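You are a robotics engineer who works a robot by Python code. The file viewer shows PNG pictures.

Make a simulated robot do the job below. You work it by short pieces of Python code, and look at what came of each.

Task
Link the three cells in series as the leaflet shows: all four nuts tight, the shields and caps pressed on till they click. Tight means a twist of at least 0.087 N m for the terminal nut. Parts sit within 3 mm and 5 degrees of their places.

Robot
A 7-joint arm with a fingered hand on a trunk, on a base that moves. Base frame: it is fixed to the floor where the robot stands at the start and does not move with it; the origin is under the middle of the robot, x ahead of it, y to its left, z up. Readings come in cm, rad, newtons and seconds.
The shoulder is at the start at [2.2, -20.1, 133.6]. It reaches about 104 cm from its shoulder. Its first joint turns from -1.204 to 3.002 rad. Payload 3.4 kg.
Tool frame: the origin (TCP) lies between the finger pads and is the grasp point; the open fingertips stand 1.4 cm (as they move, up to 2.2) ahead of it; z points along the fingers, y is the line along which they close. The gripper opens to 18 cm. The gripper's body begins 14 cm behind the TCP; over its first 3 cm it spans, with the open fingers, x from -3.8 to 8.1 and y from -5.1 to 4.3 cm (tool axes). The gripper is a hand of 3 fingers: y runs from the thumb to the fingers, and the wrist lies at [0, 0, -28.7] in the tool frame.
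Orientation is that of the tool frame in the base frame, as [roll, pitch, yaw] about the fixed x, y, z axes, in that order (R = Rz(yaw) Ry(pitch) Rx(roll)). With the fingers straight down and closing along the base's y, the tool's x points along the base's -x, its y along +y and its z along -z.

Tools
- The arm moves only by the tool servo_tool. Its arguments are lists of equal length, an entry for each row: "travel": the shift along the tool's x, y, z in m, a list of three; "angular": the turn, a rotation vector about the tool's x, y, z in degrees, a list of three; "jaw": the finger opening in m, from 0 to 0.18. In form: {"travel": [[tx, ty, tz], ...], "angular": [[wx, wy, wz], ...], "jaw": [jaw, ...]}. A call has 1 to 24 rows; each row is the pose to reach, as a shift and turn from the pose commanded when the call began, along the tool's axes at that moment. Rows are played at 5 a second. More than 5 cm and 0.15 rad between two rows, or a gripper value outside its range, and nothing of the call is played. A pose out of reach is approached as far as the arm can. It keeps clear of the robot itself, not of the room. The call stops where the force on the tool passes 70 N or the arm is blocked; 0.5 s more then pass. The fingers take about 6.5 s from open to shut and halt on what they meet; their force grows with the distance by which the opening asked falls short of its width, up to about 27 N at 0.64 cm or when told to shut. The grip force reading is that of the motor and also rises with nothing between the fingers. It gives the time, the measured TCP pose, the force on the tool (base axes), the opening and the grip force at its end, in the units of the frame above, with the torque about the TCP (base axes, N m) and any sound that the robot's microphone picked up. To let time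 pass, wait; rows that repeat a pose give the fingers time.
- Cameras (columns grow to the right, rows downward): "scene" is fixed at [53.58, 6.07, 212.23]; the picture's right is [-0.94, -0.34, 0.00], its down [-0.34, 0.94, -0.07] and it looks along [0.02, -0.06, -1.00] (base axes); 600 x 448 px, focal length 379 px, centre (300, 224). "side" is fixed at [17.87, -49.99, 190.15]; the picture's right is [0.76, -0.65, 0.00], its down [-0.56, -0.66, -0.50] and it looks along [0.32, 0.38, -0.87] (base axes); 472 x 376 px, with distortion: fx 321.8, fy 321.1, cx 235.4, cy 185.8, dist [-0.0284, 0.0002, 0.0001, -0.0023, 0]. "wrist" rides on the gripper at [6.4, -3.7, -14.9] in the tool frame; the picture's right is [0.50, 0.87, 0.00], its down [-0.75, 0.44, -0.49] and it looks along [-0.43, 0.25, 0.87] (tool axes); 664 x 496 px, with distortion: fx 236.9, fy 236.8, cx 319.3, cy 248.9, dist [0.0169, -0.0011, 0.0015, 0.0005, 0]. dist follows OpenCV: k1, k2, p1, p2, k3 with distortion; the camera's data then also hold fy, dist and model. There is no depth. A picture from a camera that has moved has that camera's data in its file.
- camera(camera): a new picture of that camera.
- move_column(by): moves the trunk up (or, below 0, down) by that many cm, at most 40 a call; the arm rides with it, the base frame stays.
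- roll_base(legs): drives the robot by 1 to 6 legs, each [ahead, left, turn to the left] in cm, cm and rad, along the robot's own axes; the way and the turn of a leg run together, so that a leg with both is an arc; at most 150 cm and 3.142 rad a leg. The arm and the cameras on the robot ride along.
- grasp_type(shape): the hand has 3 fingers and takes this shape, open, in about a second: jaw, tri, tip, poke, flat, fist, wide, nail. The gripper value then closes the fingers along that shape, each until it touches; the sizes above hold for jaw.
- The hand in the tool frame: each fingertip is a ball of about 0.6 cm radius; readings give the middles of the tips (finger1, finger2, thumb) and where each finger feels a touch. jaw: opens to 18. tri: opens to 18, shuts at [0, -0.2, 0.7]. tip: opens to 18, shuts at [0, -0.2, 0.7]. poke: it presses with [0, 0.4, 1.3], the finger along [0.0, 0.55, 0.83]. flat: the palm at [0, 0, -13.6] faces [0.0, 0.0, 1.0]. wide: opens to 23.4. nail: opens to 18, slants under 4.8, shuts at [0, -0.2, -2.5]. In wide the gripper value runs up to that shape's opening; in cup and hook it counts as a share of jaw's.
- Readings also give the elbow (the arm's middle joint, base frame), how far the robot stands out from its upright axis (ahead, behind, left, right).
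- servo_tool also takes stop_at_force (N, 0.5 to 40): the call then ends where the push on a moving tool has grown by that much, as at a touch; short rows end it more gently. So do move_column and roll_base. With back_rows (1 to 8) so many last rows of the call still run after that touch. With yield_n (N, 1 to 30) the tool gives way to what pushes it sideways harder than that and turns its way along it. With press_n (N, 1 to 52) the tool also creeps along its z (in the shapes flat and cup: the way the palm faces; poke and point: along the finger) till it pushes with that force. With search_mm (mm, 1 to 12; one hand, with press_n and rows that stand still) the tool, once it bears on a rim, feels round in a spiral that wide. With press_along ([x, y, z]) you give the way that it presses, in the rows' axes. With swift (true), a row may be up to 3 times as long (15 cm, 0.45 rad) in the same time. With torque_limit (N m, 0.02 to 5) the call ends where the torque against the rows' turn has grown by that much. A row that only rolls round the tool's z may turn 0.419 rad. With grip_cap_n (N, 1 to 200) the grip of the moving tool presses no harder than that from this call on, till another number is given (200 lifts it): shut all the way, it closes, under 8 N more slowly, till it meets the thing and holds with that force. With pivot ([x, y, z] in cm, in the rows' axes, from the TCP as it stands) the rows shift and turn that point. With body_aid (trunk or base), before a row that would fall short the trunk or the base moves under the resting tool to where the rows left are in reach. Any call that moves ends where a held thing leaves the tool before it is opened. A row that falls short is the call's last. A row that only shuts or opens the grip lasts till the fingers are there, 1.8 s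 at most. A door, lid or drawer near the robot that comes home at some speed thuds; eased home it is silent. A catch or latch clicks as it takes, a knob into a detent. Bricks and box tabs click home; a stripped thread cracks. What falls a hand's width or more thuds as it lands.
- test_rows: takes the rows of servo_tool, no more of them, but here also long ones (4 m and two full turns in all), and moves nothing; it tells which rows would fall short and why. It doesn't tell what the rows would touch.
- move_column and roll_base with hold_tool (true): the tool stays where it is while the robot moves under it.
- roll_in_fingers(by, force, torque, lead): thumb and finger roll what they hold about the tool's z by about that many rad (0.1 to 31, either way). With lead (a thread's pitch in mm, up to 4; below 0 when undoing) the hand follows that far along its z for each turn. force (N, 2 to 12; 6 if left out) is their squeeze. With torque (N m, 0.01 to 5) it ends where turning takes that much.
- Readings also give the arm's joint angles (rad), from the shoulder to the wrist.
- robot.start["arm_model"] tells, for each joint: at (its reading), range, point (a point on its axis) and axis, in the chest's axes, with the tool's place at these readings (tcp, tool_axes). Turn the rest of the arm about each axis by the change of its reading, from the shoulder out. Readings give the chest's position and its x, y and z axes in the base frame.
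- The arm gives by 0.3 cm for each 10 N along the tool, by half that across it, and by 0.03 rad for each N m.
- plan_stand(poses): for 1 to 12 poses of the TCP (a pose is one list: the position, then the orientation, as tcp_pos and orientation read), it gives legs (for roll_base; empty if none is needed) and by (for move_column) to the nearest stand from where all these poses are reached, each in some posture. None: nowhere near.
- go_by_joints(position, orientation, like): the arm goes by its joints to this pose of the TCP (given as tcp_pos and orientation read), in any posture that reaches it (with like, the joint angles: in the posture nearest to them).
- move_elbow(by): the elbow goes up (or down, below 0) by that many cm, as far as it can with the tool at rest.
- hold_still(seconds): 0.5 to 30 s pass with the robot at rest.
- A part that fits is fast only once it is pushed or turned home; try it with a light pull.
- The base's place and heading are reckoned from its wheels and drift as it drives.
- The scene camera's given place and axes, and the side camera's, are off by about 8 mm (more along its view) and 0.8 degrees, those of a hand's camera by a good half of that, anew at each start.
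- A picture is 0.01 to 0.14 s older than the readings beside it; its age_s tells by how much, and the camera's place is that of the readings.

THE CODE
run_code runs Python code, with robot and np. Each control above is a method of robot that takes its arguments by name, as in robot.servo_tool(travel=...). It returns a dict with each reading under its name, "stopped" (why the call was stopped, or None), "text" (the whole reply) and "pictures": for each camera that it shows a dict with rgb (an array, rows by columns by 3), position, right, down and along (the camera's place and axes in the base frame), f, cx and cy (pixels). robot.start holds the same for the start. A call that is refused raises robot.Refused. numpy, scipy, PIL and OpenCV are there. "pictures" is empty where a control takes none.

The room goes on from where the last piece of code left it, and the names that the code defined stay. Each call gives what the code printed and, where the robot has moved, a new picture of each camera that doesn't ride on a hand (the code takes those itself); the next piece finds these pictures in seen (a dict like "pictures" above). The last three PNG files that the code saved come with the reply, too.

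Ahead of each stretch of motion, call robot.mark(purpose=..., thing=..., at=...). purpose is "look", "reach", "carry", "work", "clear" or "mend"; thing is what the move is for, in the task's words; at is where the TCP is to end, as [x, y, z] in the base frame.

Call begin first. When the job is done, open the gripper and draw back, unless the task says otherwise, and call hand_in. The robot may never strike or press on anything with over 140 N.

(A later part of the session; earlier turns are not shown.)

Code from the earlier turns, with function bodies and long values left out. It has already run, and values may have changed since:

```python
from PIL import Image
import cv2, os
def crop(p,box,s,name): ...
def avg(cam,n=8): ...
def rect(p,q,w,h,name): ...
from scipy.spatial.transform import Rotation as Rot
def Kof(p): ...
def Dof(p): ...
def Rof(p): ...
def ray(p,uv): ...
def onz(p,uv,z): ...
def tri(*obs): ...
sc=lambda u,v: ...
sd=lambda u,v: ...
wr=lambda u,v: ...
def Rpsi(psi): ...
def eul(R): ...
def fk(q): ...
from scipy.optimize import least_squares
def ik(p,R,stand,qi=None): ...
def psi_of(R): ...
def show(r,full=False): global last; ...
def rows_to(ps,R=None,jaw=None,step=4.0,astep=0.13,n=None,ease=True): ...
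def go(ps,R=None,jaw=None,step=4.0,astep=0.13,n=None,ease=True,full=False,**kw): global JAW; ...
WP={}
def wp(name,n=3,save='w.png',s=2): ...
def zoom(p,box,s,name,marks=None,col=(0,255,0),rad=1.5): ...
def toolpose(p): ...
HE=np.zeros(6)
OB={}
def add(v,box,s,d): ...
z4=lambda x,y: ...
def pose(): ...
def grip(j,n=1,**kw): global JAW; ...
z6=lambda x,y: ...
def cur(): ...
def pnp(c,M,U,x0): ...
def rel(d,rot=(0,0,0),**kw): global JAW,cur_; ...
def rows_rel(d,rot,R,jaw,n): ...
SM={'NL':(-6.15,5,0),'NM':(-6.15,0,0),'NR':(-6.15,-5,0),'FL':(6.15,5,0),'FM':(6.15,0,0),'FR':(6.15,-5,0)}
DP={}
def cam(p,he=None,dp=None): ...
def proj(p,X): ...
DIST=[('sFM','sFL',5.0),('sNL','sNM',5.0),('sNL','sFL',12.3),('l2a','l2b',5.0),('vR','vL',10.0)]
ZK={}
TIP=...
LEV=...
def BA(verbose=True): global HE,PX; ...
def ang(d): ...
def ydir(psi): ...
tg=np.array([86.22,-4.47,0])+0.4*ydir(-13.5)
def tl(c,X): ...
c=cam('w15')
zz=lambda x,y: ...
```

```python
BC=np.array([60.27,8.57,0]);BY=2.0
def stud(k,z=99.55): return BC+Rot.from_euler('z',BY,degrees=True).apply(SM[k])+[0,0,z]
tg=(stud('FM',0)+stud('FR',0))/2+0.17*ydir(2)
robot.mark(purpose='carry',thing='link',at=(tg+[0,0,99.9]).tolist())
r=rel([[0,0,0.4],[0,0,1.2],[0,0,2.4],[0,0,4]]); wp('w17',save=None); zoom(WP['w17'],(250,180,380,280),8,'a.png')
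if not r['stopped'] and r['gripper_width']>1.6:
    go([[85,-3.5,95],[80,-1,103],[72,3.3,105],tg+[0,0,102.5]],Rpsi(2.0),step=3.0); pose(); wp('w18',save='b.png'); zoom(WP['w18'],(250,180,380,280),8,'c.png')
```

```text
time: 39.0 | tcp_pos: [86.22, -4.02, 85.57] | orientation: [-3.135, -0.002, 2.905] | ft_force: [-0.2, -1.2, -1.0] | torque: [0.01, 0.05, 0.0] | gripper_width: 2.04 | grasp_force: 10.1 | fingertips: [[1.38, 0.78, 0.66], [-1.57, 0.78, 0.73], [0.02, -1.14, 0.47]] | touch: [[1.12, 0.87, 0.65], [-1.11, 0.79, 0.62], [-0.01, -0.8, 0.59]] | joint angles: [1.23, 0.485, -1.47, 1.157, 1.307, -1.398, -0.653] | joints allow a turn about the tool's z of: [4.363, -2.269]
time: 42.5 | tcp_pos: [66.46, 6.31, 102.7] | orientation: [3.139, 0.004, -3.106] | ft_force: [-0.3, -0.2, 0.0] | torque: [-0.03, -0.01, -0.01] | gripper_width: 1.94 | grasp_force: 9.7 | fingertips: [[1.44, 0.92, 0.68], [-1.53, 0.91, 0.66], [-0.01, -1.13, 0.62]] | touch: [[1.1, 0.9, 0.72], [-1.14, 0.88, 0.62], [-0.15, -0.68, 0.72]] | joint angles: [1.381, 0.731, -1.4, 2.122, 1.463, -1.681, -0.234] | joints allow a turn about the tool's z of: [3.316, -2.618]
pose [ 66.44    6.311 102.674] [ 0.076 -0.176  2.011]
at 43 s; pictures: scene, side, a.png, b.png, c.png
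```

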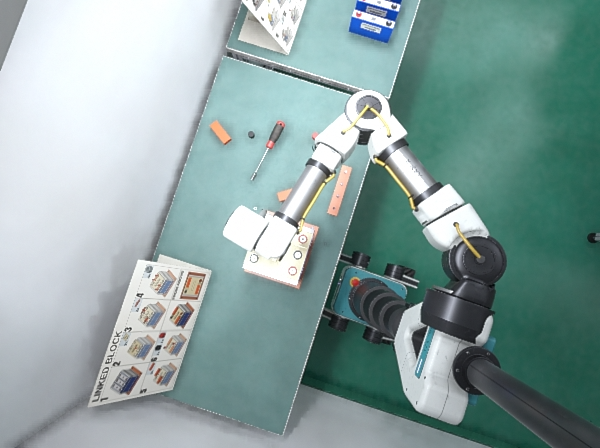

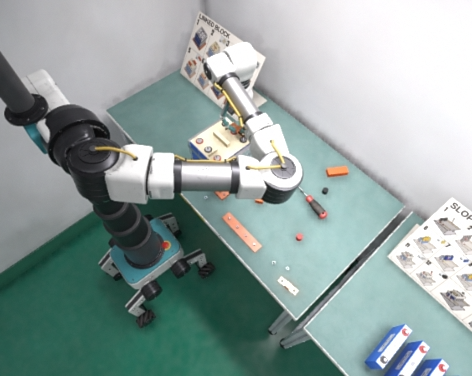

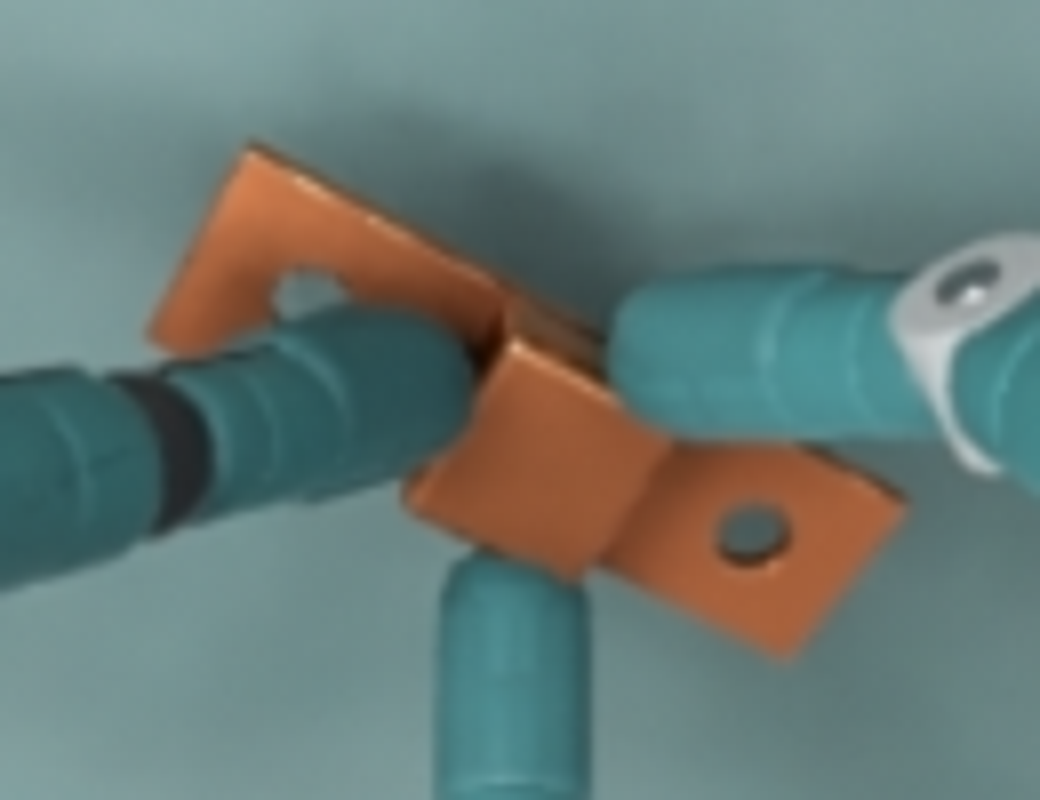

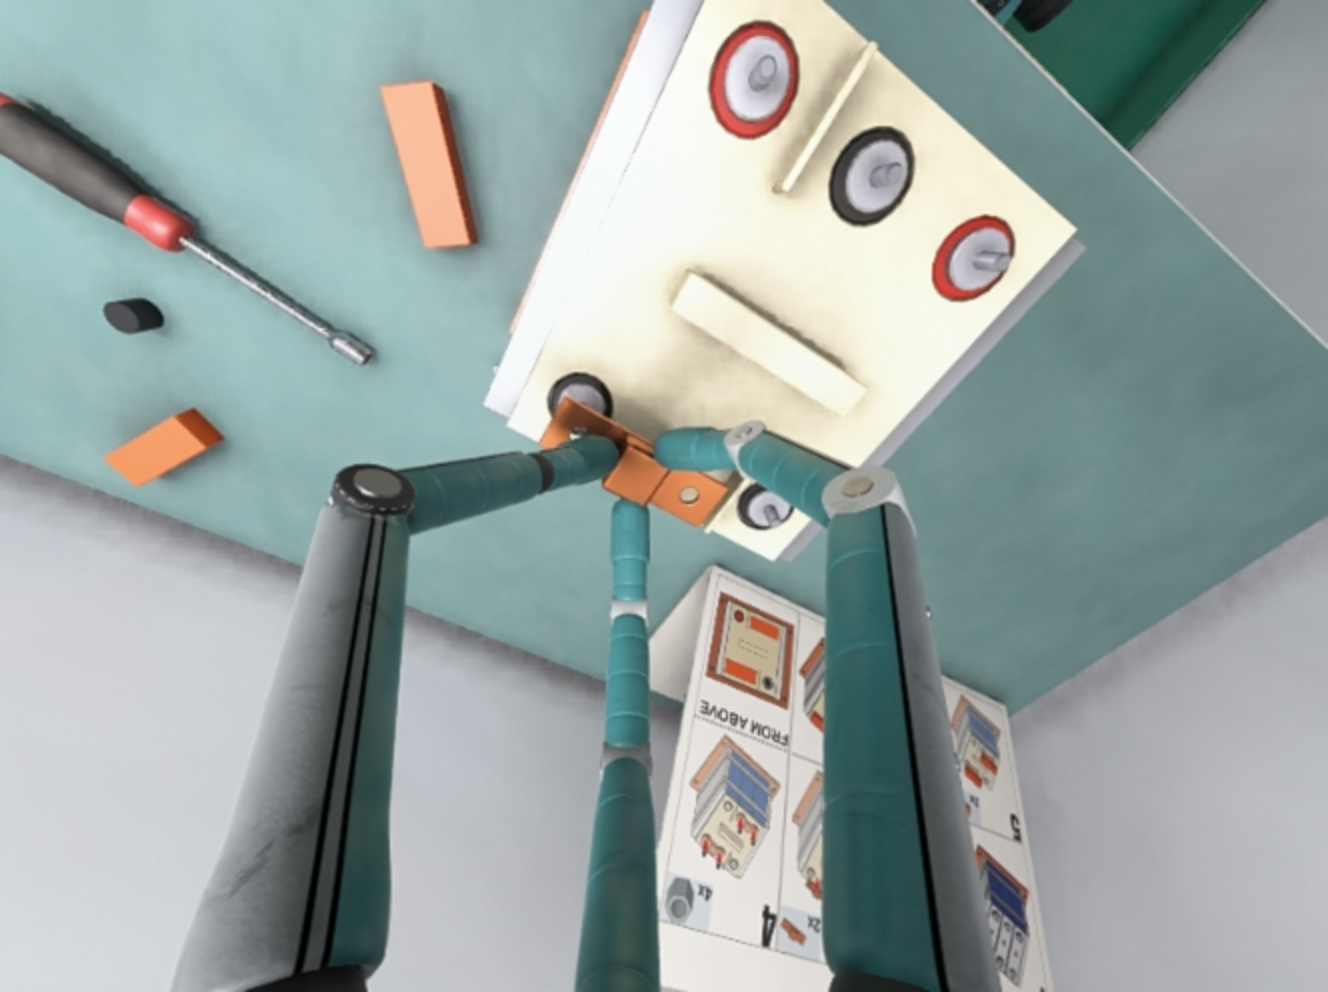

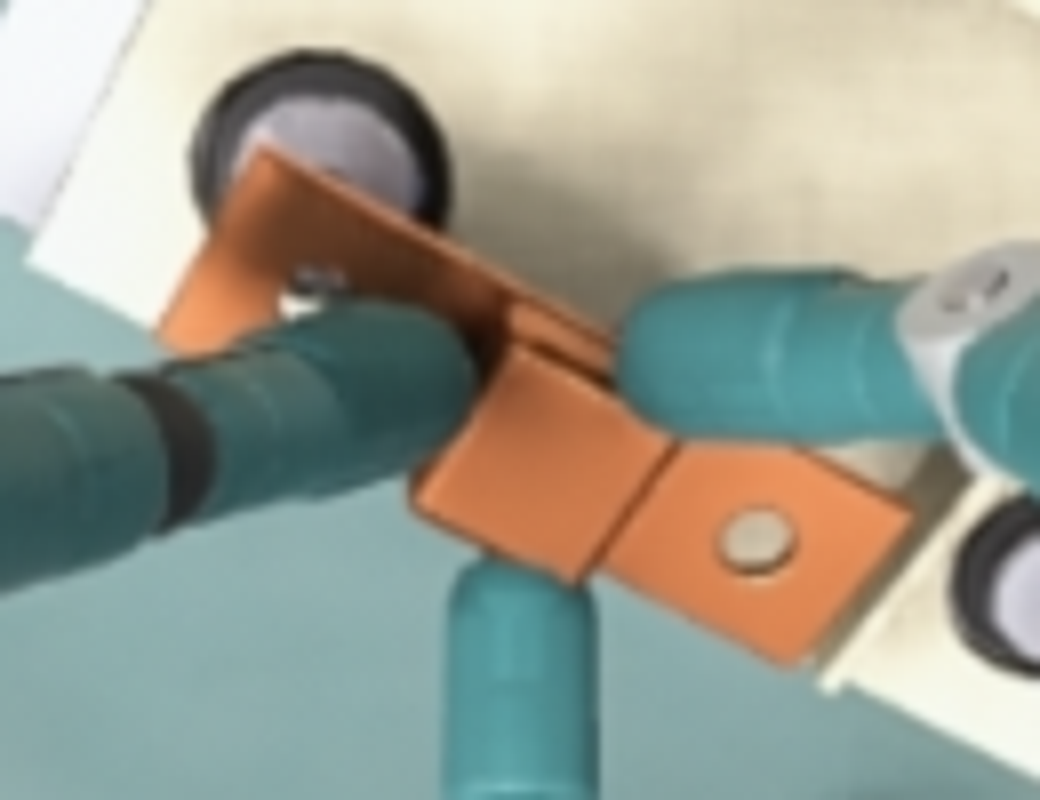

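```python
from scipy.ndimage import map_coordinates, binary_dilation, gaussian_filter
def seg(a,b,n,m=0.08):
    a,b=np.array(a,float),np.array(b,float);t=np.linspace(m,1-m,n)[:,None];return np.hstack([a+(b-a)*t,np.tile((b-a)/np.linalg.norm(b-a),(n,1))])
def circ(c,r,n=24,a0=0,a1=360):
    a=np.radians(np.linspace(a0,a1,n,endpoint=False));return np.c_[c[0]+r*np.cos(a),c[1]+r*np.sin(a),np.full(n,c[2]),-np.sin(a),np.cos(a),0*a]
def rectm(hx,hy,z,nx=10,ny=10):
    return np.vstack([seg((-hx,-hy,z),(hx,-hy,z),nx),seg((hx,-hy,z),(hx,hy,z),ny),seg((hx,hy,z),(-hx,hy,z),nx),seg((-hx,hy,z),(-hx,-hy,z),ny)])
def T6(x,M): return x[:3]+Rot.from_euler('xyz',x[3:6],degrees=True).apply(M)
def handmask(c):
    m=np.zeros(c['rgb'].shape[:2],np.uint8); tp=proj(c,c['T']+c['tips']@c['RT'].T)
    a=c['rgb'].astype(float); teal=(a[...,0]<0.68*a[...,1])&(a[...,2]>0.85*a[...,1])&(a[...,2]<1.25*a[...,1])
    teal=cv2.morphologyEx(teal.astype(np.uint8),cv2.MORPH_CLOSE,np.ones((13,13),np.uint8))
    teal=cv2.morphologyEx(teal,cv2.MORPH_OPEN,np.ones((5,5),np.uint8))
    cv2.fillPoly(m,[np.int32([(150,225),(212,225),(200,496),(70,496)]),np.int32([(405,225),(465,225),(510,496),(405,496)])],1)
    return binary_dilation((m>0)|(teal>0),iterations=3)
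def edges(c,X,Tn,w,mask,feat=None):
    u=proj(c,X);t=proj(c,X+0.01*Tn)-u;t/=np.linalg.norm(t,axis=1)[:,None];n=np.c_[-t[:,1],t[:,0]]
    s=np.arange(-w-0.5,w+0.51,0.25);P=u[:,None]+s[None,:,None]*n[:,None]
    im=c['rgb'].astype(float) if feat is None else feat(c['rgb'].astype(float))
    v=np.stack([map_coordinates(im[...,k],[P[...,1]-0.5,P[...,0]-0.5],order=1,mode='nearest') for k in range(im.shape[2])],-1)
    g=np.linalg.norm(v[:,4:]-v[:,:-4],axis=2);s=s[2:-2];i=g.argmax(1);gm=g.max(1)
    ww=np.clip(g-0.5*gm[:,None],0,None)*(np.abs(s[None]-s[i][:,None])<=1.5);o=(ww*s).sum(1)/(ww.sum(1)+1e-9)
    ok=(gm>9)&(i>0)&(i<len(s)-1)&(u[:,0]>3)&(u[:,0]<660)&(u[:,1]>3)&(u[:,1]<492)
    ui=np.clip(u.astype(int),0,[663,495]);ok&=~mask[ui[:,1],ui[:,0]]
    return u+o[:,None]*n,n,ok
def efit(c,model,x0,sig,mask=None,ws=(3,2,1.5,1.25),feat=None):
    x0=np.array(x0,float);x=x0.copy();sig=np.array(sig,float);mask=handmask(c) if mask is None else mask
    for w in ws:
        M=model(x[6:]);e,n,ok=edges(c,T6(x,M[:,:3]),T6(x,M[:,3:])-x[:3],w,mask,feat)
        f=lambda x:np.r_[(((proj(c,T6(x,model(x[6:])[:,:3]))-e)*n).sum(1))[ok]/0.3,(x-x0)/sig]
        s=least_squares(f,x,loss='soft_l1',x_scale=np.minimum(sig,1));x=s.x
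    print('fit',x,'n',ok.sum(),'med',round(float(np.median(np.abs(s.fun[:ok.sum()]))*0.3),2))
    return x,proj(c,T6(x,model(x[6:])[:,:3]))[ok]
def plate_m(p):
    r,hx,hy,sx=p if len(p) else PLP
    return np.vstack([circ((a*sx,b*5,0),r) for a in(-1,1) for b in(-1,0,1)]+[seg((-hx,-hy,0),(-hx,hy,0),14),seg((hx,-hy,0),(hx,hy,0),14)])
def link_m(p):
    hx,hy,r,hh,hl=p if len(p) else LKP
    return np.vstack([seg((-hx,s*hy,0),(hx,s*hy,0),12) for s in(-1,1)]+[seg((a*hx,s*1.2,0),(a*hx,s*hy,0),12) for s in(-1,1) for a in(-1,1)]+[circ((0,s*2.5,0),r,20) for s in(-1,1)]+[rectm(hx,hl,hh,8,8)])
for v in ('w13','w18'):
    c=cam(v);x,m=efit(c,plate_m,[60.27,8.57,97.8,0,0,2,1.42,8.55,7.35,6.15],[1,1,1,1,1,2,.2,.2,.001,.1])
zoom(c,(230,0,560,300),3,'a.png',m,rad=1)
x,m=efit(cam('w14'),link_m,[86.2,-4.48,80.2,0,0,-13.5,1.02,3.6,0.37,0.85,0.88],[1,1,.3,.1,.1,5,.1,.1,.1,.1,.1])
x,m=efit(cam('w15'),link_m,[86.2,-4.55,80.2,0,0,-13.5,1.02,3.6,0.37,0.85,0.88],[1,1,.3,.1,.1,5,.1,.1,.1,.1,.1]);LKP=x[6:]
xl,m=efit(c,link_m,[66.38,6.6,101.15,0,0,2],[1,1,.3,5,5,5])
zoom(c,(250,180,380,280),8,'b.png',np.vstack([m,proj(c,[stud(k) for k in SM])]))
```

```text
fit [60.303  8.531 97.962  0.085 -0.249  1.808  1.413  8.6    7.35   6.104] n 127 med 0.1
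fit [60.341  8.644 98.035  0.188 -0.146  1.76   1.407  8.581  7.35   6.098] n 125 med 0.11
fit [ 86.256  -4.474  80.022   0.042   0.019 -13.647   1.068   3.659   0.382   0.789   0.87 ] n 133 med 0.12
fit [ 86.229  -4.531  80.11    0.065   0.012 -13.717   1.063   3.668   0.373   0.834   0.912] n 107 med 0.11
fit [ 66.485   6.617 101.271  -1.806  -2.456   0.226] n 90 med 0.11
at 43 s; pictures: a.png, b.png
```

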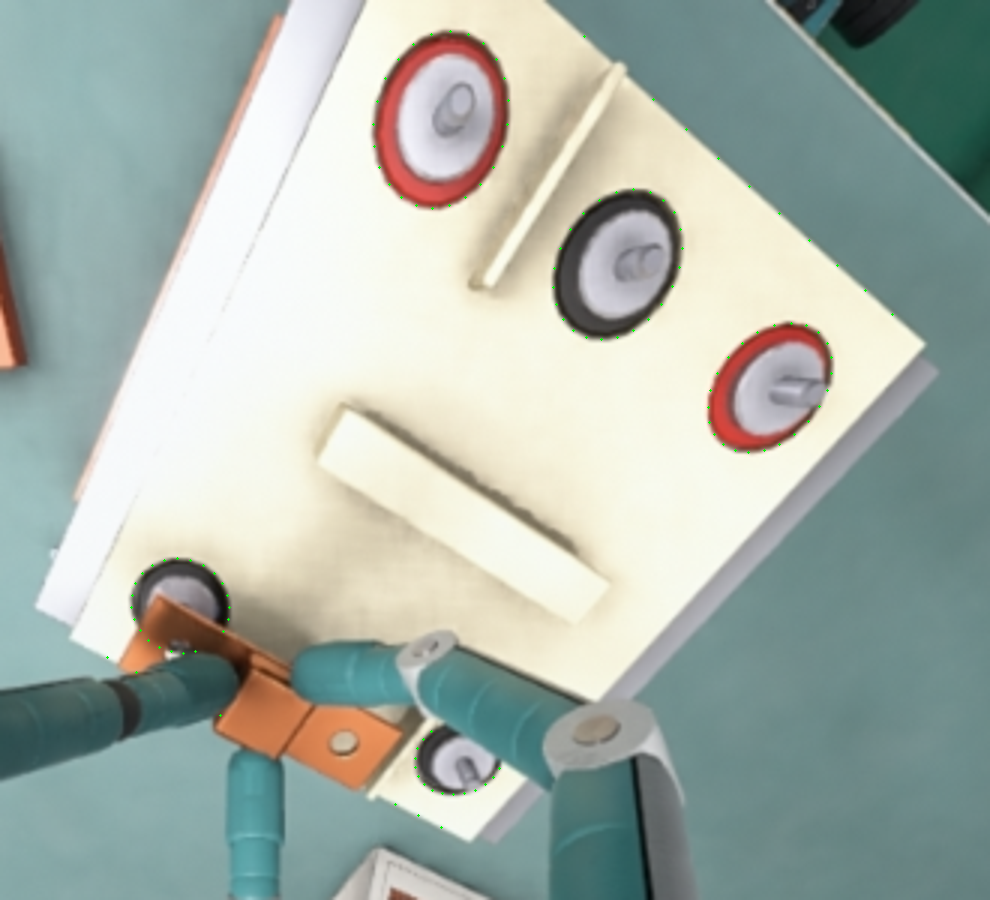

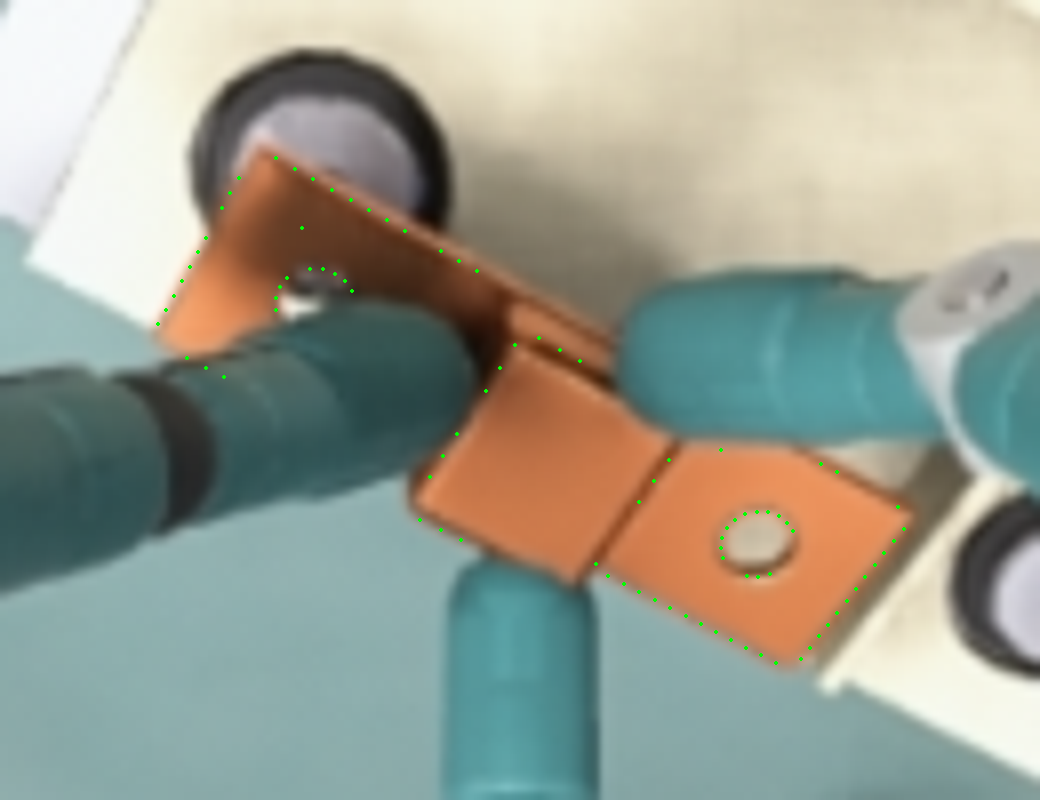

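```python
PLP=np.array([1.41,8.59,7.35,6.10]);PF={}
def platefit(v,mask=None,x0=(60.32,8.6,98.0,0,0,1.8)):
    x,m=efit(cam(v),plate_m,x0,[1,1,.15,.3,.3,1],mask=mask);PF[v]=x;return x,m
def pcam(v):
    c=cam(v);x=PF[v];R=Rot.from_euler('xyz',x[3:6],degrees=True).as_matrix()
    for k in('right','down','along'): c[k]=c[k]@R
    c['position']=(c['position']-x[:3])@R;c['T']=(c['T']-x[:3])@R;c['RT']=R.T@c['RT'];return c
platefit('w13');platefit('w18')
add('w18',(230,0),3,dict(sNR=(462,101),sNM=(650,261),sNL=(813,393),sFL=(473,781)))
for k in ('sNM','sNL','sFL'): print(k,tri((pcam('w13'),OB[k]['w13']),(pcam('w18'),OB[k]['w18'])))
def tiles(c,centers,hw,s,name,marks=None,cols=3,rad=1):
    ims=[zoom(c,(round(u)-hw,round(v)-hw,round(u)+hw,round(v)+hw),s,None,marks,rad=rad) for u,v in centers];w=ims[0].width
    cols=min(cols,len(ims));out=Image.new('RGB',(w*cols,w*((len(ims)+cols-1)//cols)))
    for i,im in enumerate(ims): out.paste(im,(w*(i%cols),w*(i//cols)))
    if name: out.save(name)
    return out
SM={k:np.array([np.sign(v[0])*6.10,v[1],0]) for k,v in SM.items()}
def studmarks(zt=1.55,zb=0.35,off=(0,0,0)): return np.vstack([np.vstack([circ(SM[k]+off+[0,0,zt],0.3,12),circ(SM[k]+off+[0,0,zb],0.3,8),circ(SM[k]+off+[0,0,zb],1.0,20)]) for k in SM])[:,:3]
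c=pcam('w13');tiles(c,proj(c,[SM[k]+[0,0,.6] for k in('NL','NM','FL','FM','FR')]),18,10,'a.png',proj(c,studmarks()))
c=pcam('w18');tiles(c,proj(c,[SM[k]+[0,0,.6] for k in('NL','NM','NR','FL','FR')]),22,8,'b.png',proj(c,studmarks()))
```

```text
fit [60.302  8.536 97.977  0.082 -0.212  1.81 ] n 127 med 0.1
fit [60.341  8.647 98.024  0.192 -0.168  1.754] n 125 med 0.1
sNM (array([-6.15 ,  0.005,  1.596]), [0.04, 0.04])
sNL (array([-6.146,  4.991,  1.582]), [0.01, 0.01])
sFL (array([6.067, 5.08 , 1.421]), [0.06, 0.06])
at 43 s; pictures: a.png, b.png
```

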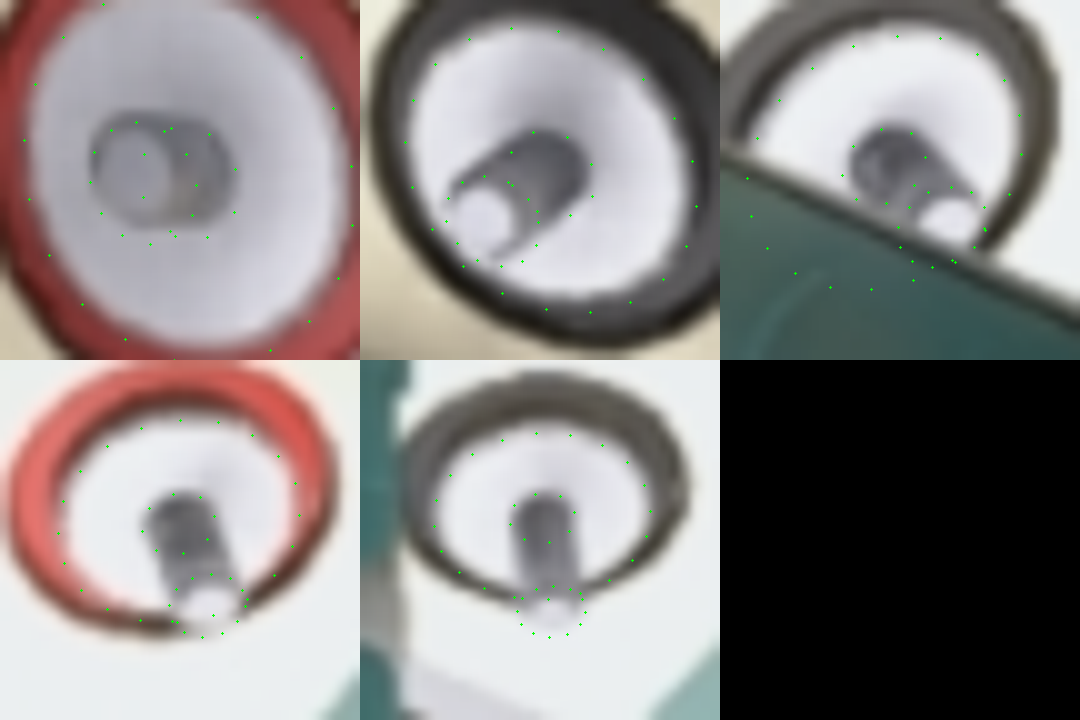

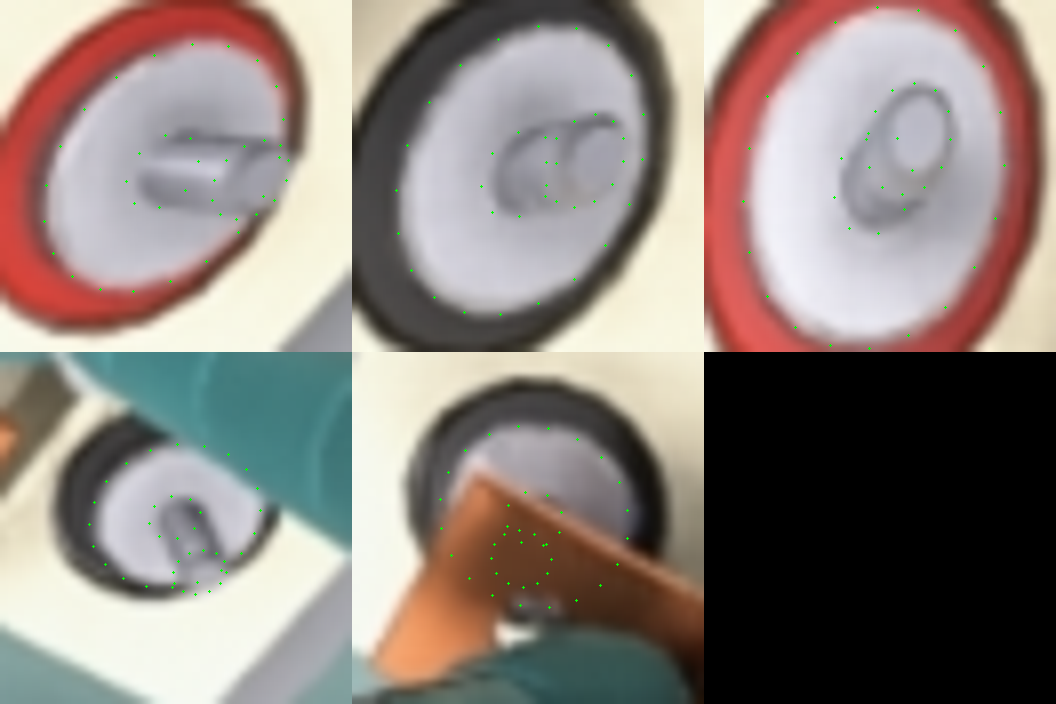

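```python
OFF=np.array([-0.04,0.03,0])
rel([0.035,-0.29,-1.25],rot=(1.5,1.5,1.53),n=3); pose(); wp('w19',save=None)
def linkcheck(v,ks,x0,name='a.png'):
    platefit(v);c=pcam(v);tg=(SM[ks[0]]+SM[ks[1]])/2+OFF
    xl,m=efit(c,link_m,np.r_[tg,0,0,0]+x0,[1,1,.3,5,5,5]);print('link - target',xl[:3]-tg,xl[3:],'in tool',tl(c,xl[:3]))
    zoom(c,(250,180,380,280),8,name,np.vstack([m,proj(c,[SM[k]+OFF+[0,0,1.55] for k in SM])]));return xl
linkcheck('w19',('FM','FR'),[0,0,2,0,0,0])
```

```text
time: 44.1 | tcp_pos: [66.67, 5.98, 101.45] | orientation: [3.119, -0.022, -3.079] | ft_force: [-1.4, -1.2, 1.9] | torque: [-0.04, 0.04, -0.01] | gripper_width: 1.96 | grasp_force: 9.7 | fingertips: [[1.44, 0.92, 0.68], [-1.53, 0.91, 0.66], [-0.01, -1.13, 0.62]] | touch: [[1.12, 0.95, 0.75], [-1.1, 0.91, 0.67], [-0.06, -0.98, 0.89]] | joint angles: [1.358, 0.74, -1.4, 2.093, 1.47, -1.658, -0.295] | joints allow a turn about the tool's z of: [3.316, -2.618]
pose [ 66.582   5.993 101.369] [1.317 1.308 3.572]
fit [60.378  8.688 97.989  0.22  -0.154  1.813] n 126 med 0.11
fit [ 6.062 -2.572  2.086 -2.103 -0.61  -0.311] n 94 med 0.18
link - target [ 0.002 -0.102  2.086] [-2.103 -0.61  -0.311] in tool [0.021 0.283 1.295]
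at 44 s; pictures: scene, side, a.png
```

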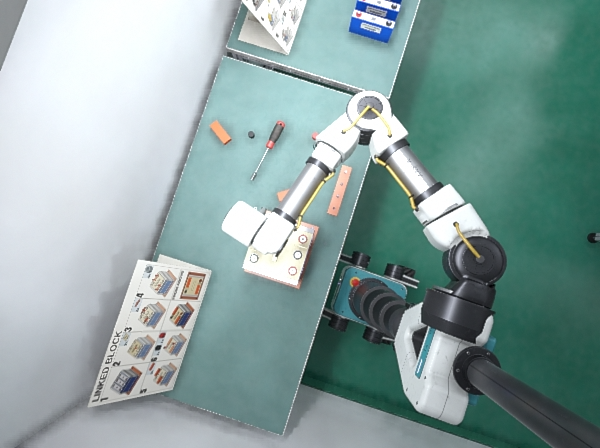

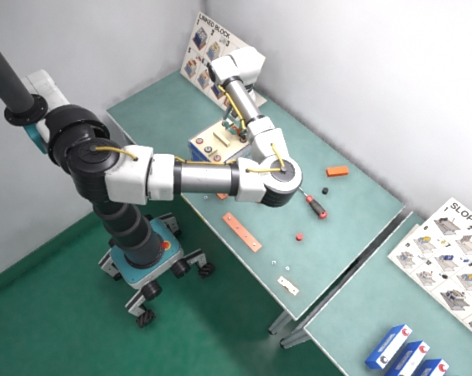

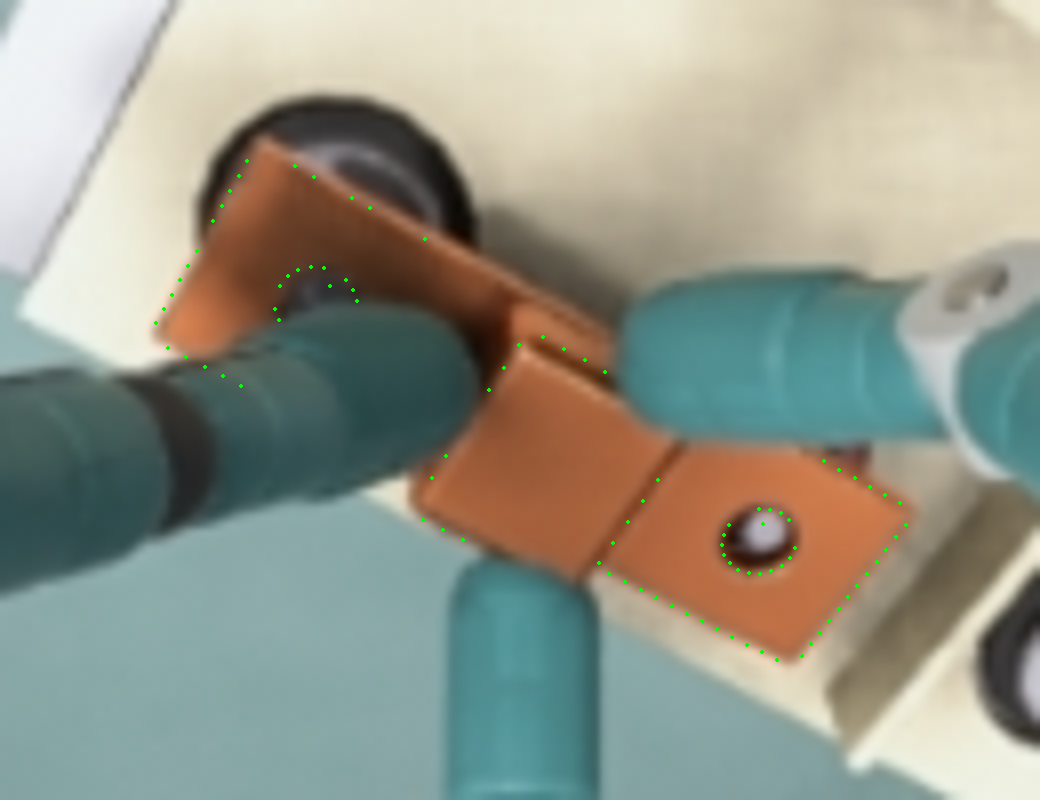

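```python
r=rel([[-0.02,0.08,-z] for z in (0.1,0.25,0.4,0.55,0.7,0.9,1.1,1.3,1.5,1.65)],stop_at_force=3); pose(); wp('w20',save=None)
linkcheck('w20',('FM','FR'),[0,0,WP['w20']['tcp'][2]-1.35-98.0,0,0,0])
```

```text
time: 46.4 | tcp_pos: [66.44, 6.0, 100.38] | orientation: [3.121, -0.025, -3.081] | ft_force: [0.8, 0.7, 0.7] | torque: [-0.07, 0.05, 0.0] | gripper_width: 1.88 | grasp_force: 10.8 | fingertips: [[1.44, 0.92, 0.68], [-1.53, 0.91, 0.66], [-0.01, -1.13, 0.62]] | touch: [[1.13, 0.88, 0.71], [-1.03, 0.95, 0.76], [0.03, -1.04, 0.68]] | joint angles: [1.34, 0.74, -1.408, 2.094, 1.447, -1.648, -0.295] | joints allow a turn about the tool's z of: [3.316, -2.618] | stopped in row 9: the force on the tool changed by as much as was asked; the commanded pose now lies on the row's line, as far along as the tool got
pose [ 66.433   6.02  100.347] [1.154 1.393 3.453]
fit [60.341  8.596 98.026  0.125 -0.125  1.674] n 129 med 0.09
fit [ 5.96  -2.432  1.029 -1.86  -0.908  0.44 ] n 95 med 0.25
link - target [-0.1    0.038  1.029] [-1.86  -0.908  0.44 ] in tool [0.016 0.295 1.291]
at 46 s; pictures: scene, side, a.png
```

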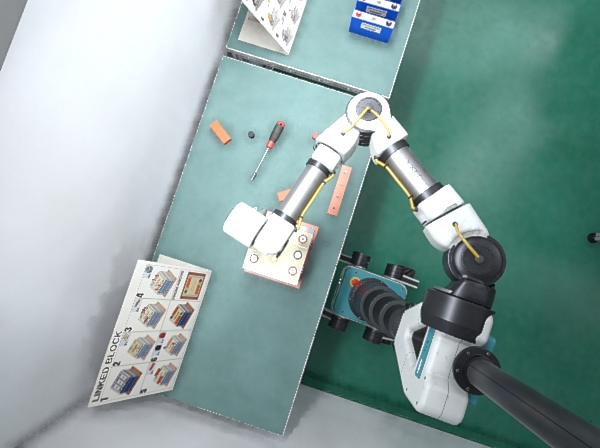

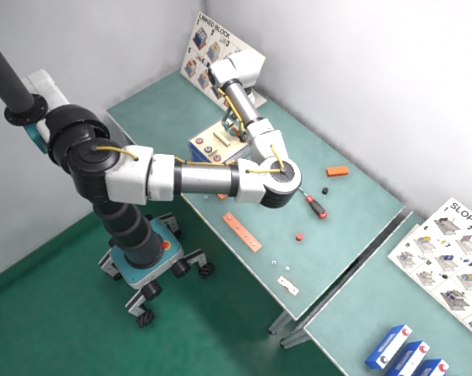

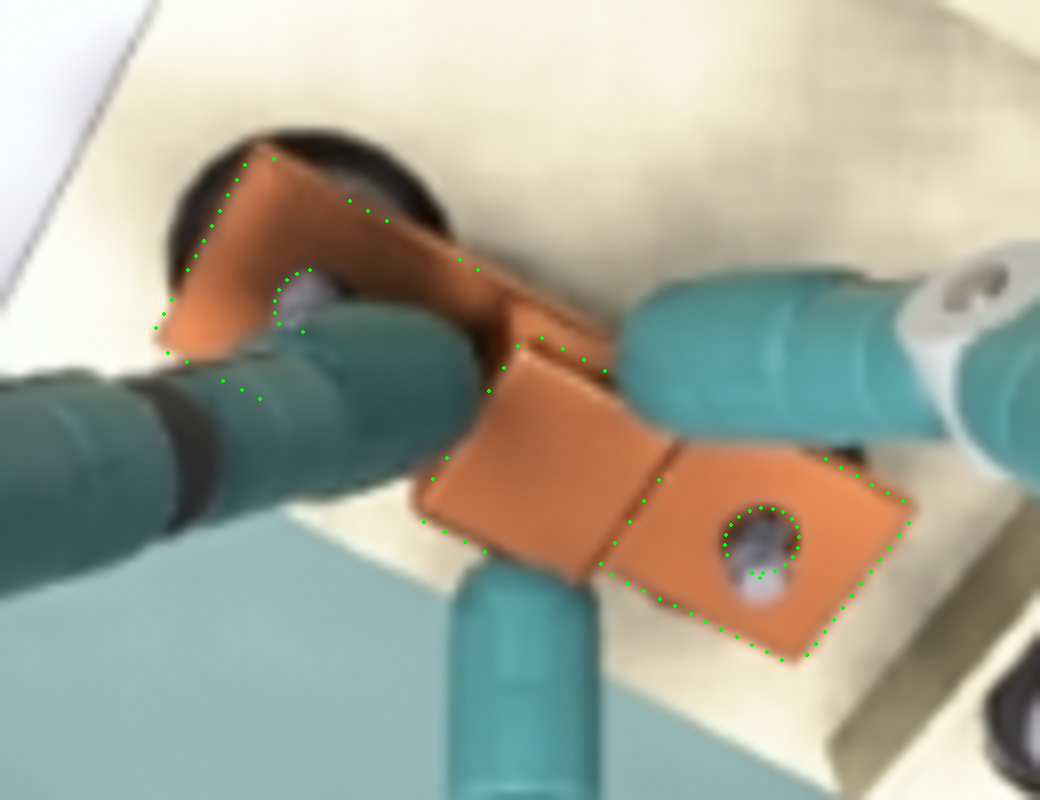

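```python
robot.mark(purpose='clear',thing='link',at=[66.4,6.1,103])
r=rel([[0,0,0],[0,0,0],[0,0.03,0.05],[0,0.08,0.12]],jaw=0.027); pose(); wp('w21',save=None)
linkcheck('w21',('FM','FR'),[0,0,0.6,0,0,0])
```

```text
time: 48.5 | tcp_pos: [66.5, 6.21, 100.66] | orientation: [3.118, -0.023, -3.082] | ft_force: [0.0, 2.5, 1.4] | torque: [-0.01, 0.0, -0.03] | gripper_width: 2.69 | grasp_force: 0.0 | fingertips: [[1.73, 1.13, 0.74], [-1.63, 1.0, 0.72], [-0.06, -1.5, 0.64]] | touch: [-, [-1.02, 0.96, 0.82], [0.17, -2.2, 0.7]] | joint angles: [1.344, 0.738, -1.407, 2.096, 1.45, -1.648, -0.293] | joints allow a turn about the tool's z of: [3.316, -2.618]
pose [ 66.436   6.251 100.633] [1.361 1.308 3.468]
fit [60.38   8.617 98.083  0.227 -0.129  1.648] n 134 med 0.11
fit [ 5.862 -2.438  0.967 -1.742 -1.22  -0.409] n 96 med 0.21
link - target [-0.198  0.032  0.967] [-1.742 -1.22  -0.409] in tool [0.087 0.064 1.584]
at 49 s; pictures: scene, side, a.png
```

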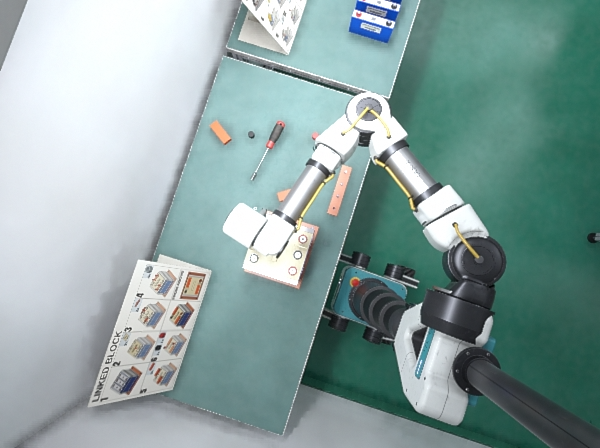

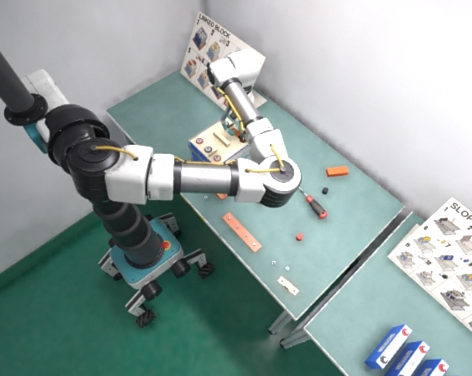

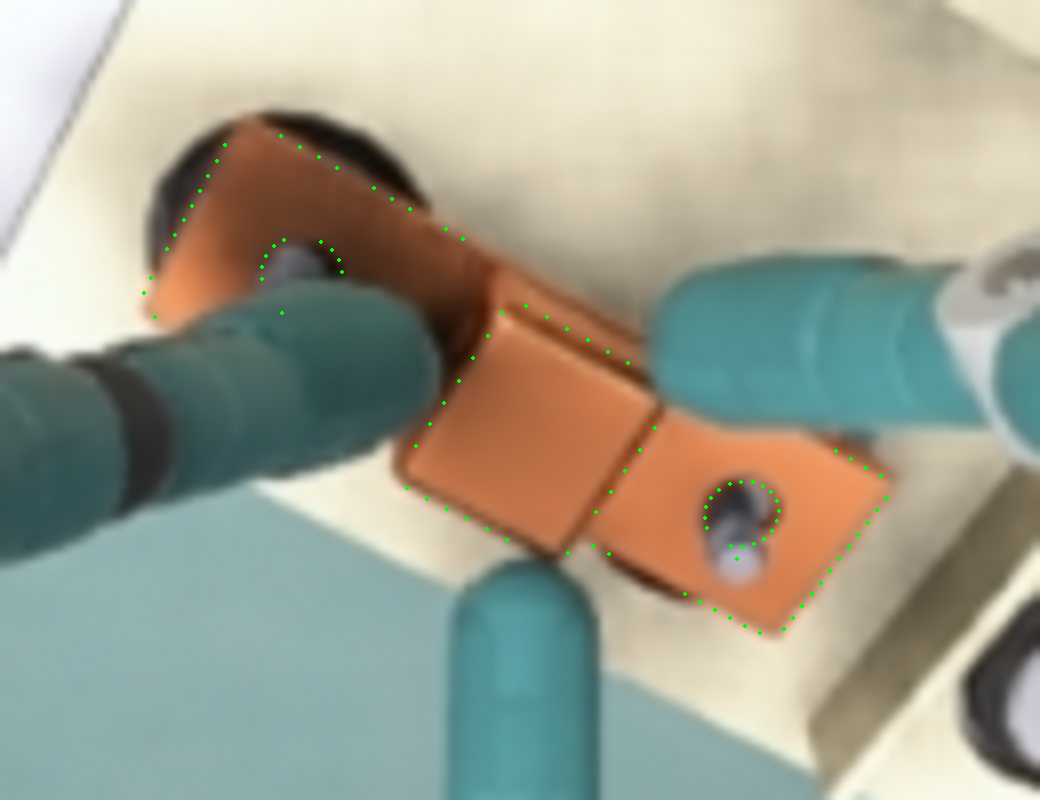

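```python
r=rel([[0.05,0.05,0],[0.08,0.1,0.05],[0.08,0.15,0.3],[0.08,0.2,1],[0,0.2,2.2],[0,0,3.5]],jaw=0.032); pose(); wp('w22',save=None)
linkcheck('w22',('FM','FR'),[0,0,0.55,0,0,0]); zoom(WP['w22'],(250,150,390,260),8,'a.png')
```

```text
time: 50.5 | tcp_pos: [66.61, 6.22, 103.96] | orientation: [3.116, -0.023, -3.08] | ft_force: [0.0, 0.8, 0.6] | torque: [-0.02, 0.01, 0.0] | gripper_width: 3.2 | grasp_force: 0.0 | fingertips: [[1.94, 1.28, 0.67], [-1.93, 1.23, 0.77], [0.0, -2.22, 0.81]] | joint angles: [1.389, 0.733, -1.365, 2.098, 1.517, -1.695, -0.284] | joints allow a turn about the tool's z of: [3.316, -2.618]
pose [ 66.562   6.236 103.976] [1.408 1.32  3.605]
fit [60.369  8.621 98.05   0.093 -0.167  1.764] n 140 med 0.08
fit [ 5.923 -2.408  0.954 -1.225 -2.857 -0.51 ] n 89 med 0.22
link - target [-0.137  0.062  0.954] [-1.225 -2.857 -0.51 ] in tool [0.076 0.049 4.965]
at 51 s; pictures: scene, side, a.png
```

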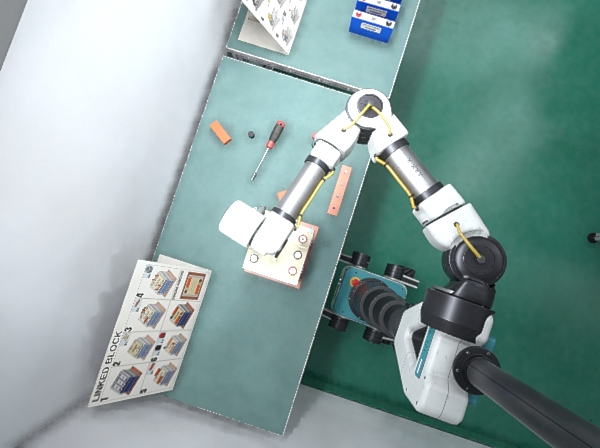

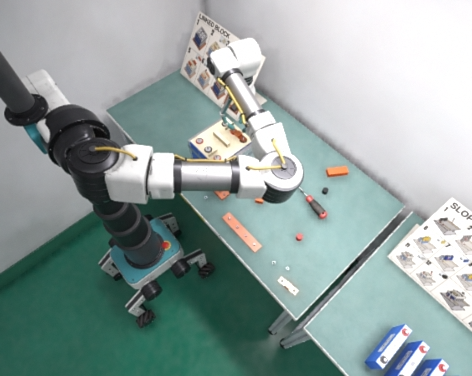

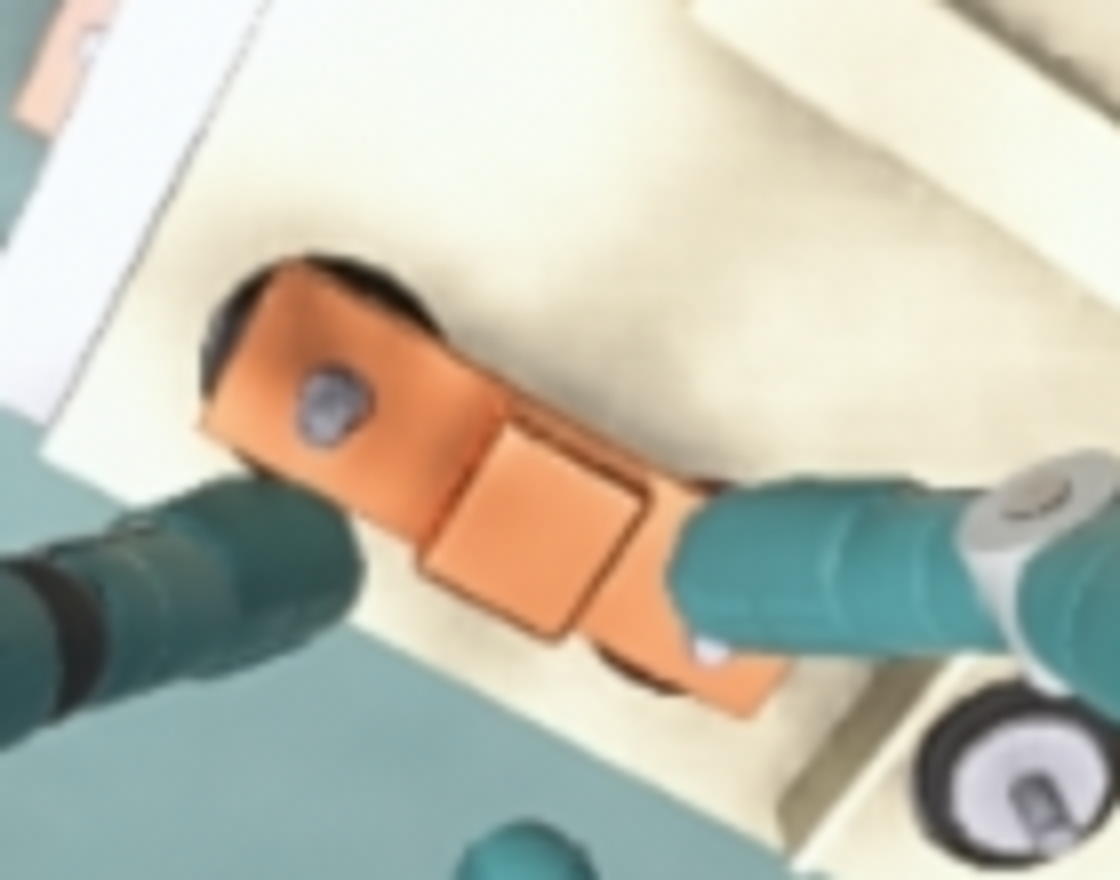

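```python
c=cam('w1');H=np.array([onz(c,np.array(u)/2,80.25) for u in [(620,226),(672,248)]]);print(H,ang(H[1]-H[0]),np.linalg.norm(H[1]-H[0]))
ps=ang(H[1]-H[0])-90; tg=H.mean(0)*[1,1,0]+0.2*ydir(ps)
robot.mark(purpose='reach',thing='link',at=(tg+[0,0,81.7]).tolist())
go([[63,-5,104.5],[55,-23,99],tg+[0,0,85.5]],Rpsi(ps),0.032,step=3.8); pose(); wp('w23',save='b.png')
xl,m=efit(cam('w23'),link_m,[*H.mean(0),0,0,ps],[1,1,.3,.1,.1,5],mask=np.zeros((496,664),bool),ws=(6,4,3,2,1.5,1.25))
zoom(WP['w23'],(250,160,380,260),8,'a.png',m)
```

```text
[[ 48.133 -44.578  80.25 ]
 [ 47.298 -39.684  80.25 ]] 99.7 4.964881384938764
time: 54.4 | tcp_pos: [47.65, -41.92, 85.36] | orientation: [3.138, -0.004, -2.977] | ft_force: [-0.5, -1.1, 0.1] | torque: [0.0, 0.01, 0.05] | gripper_width: 3.2 | grasp_force: 0.0 | fingertips: [[1.94, 1.28, 0.67], [-1.93, 1.23, 0.77], [0.0, -2.22, 0.81]] | joint angles: [1.026, 1.723, -1.635, 1.986, 1.375, -0.99, -1.415] | joints allow a turn about the tool's z of: [4.363, -1.571]
pose [ 47.594 -41.942  85.353] [0.148 0.272 9.512]
fit [ 47.653 -42.251  80.042  -0.023   0.004   8.889] n 108 med 0.16
at 54 s; pictures: scene, side, b.png, a.png
```

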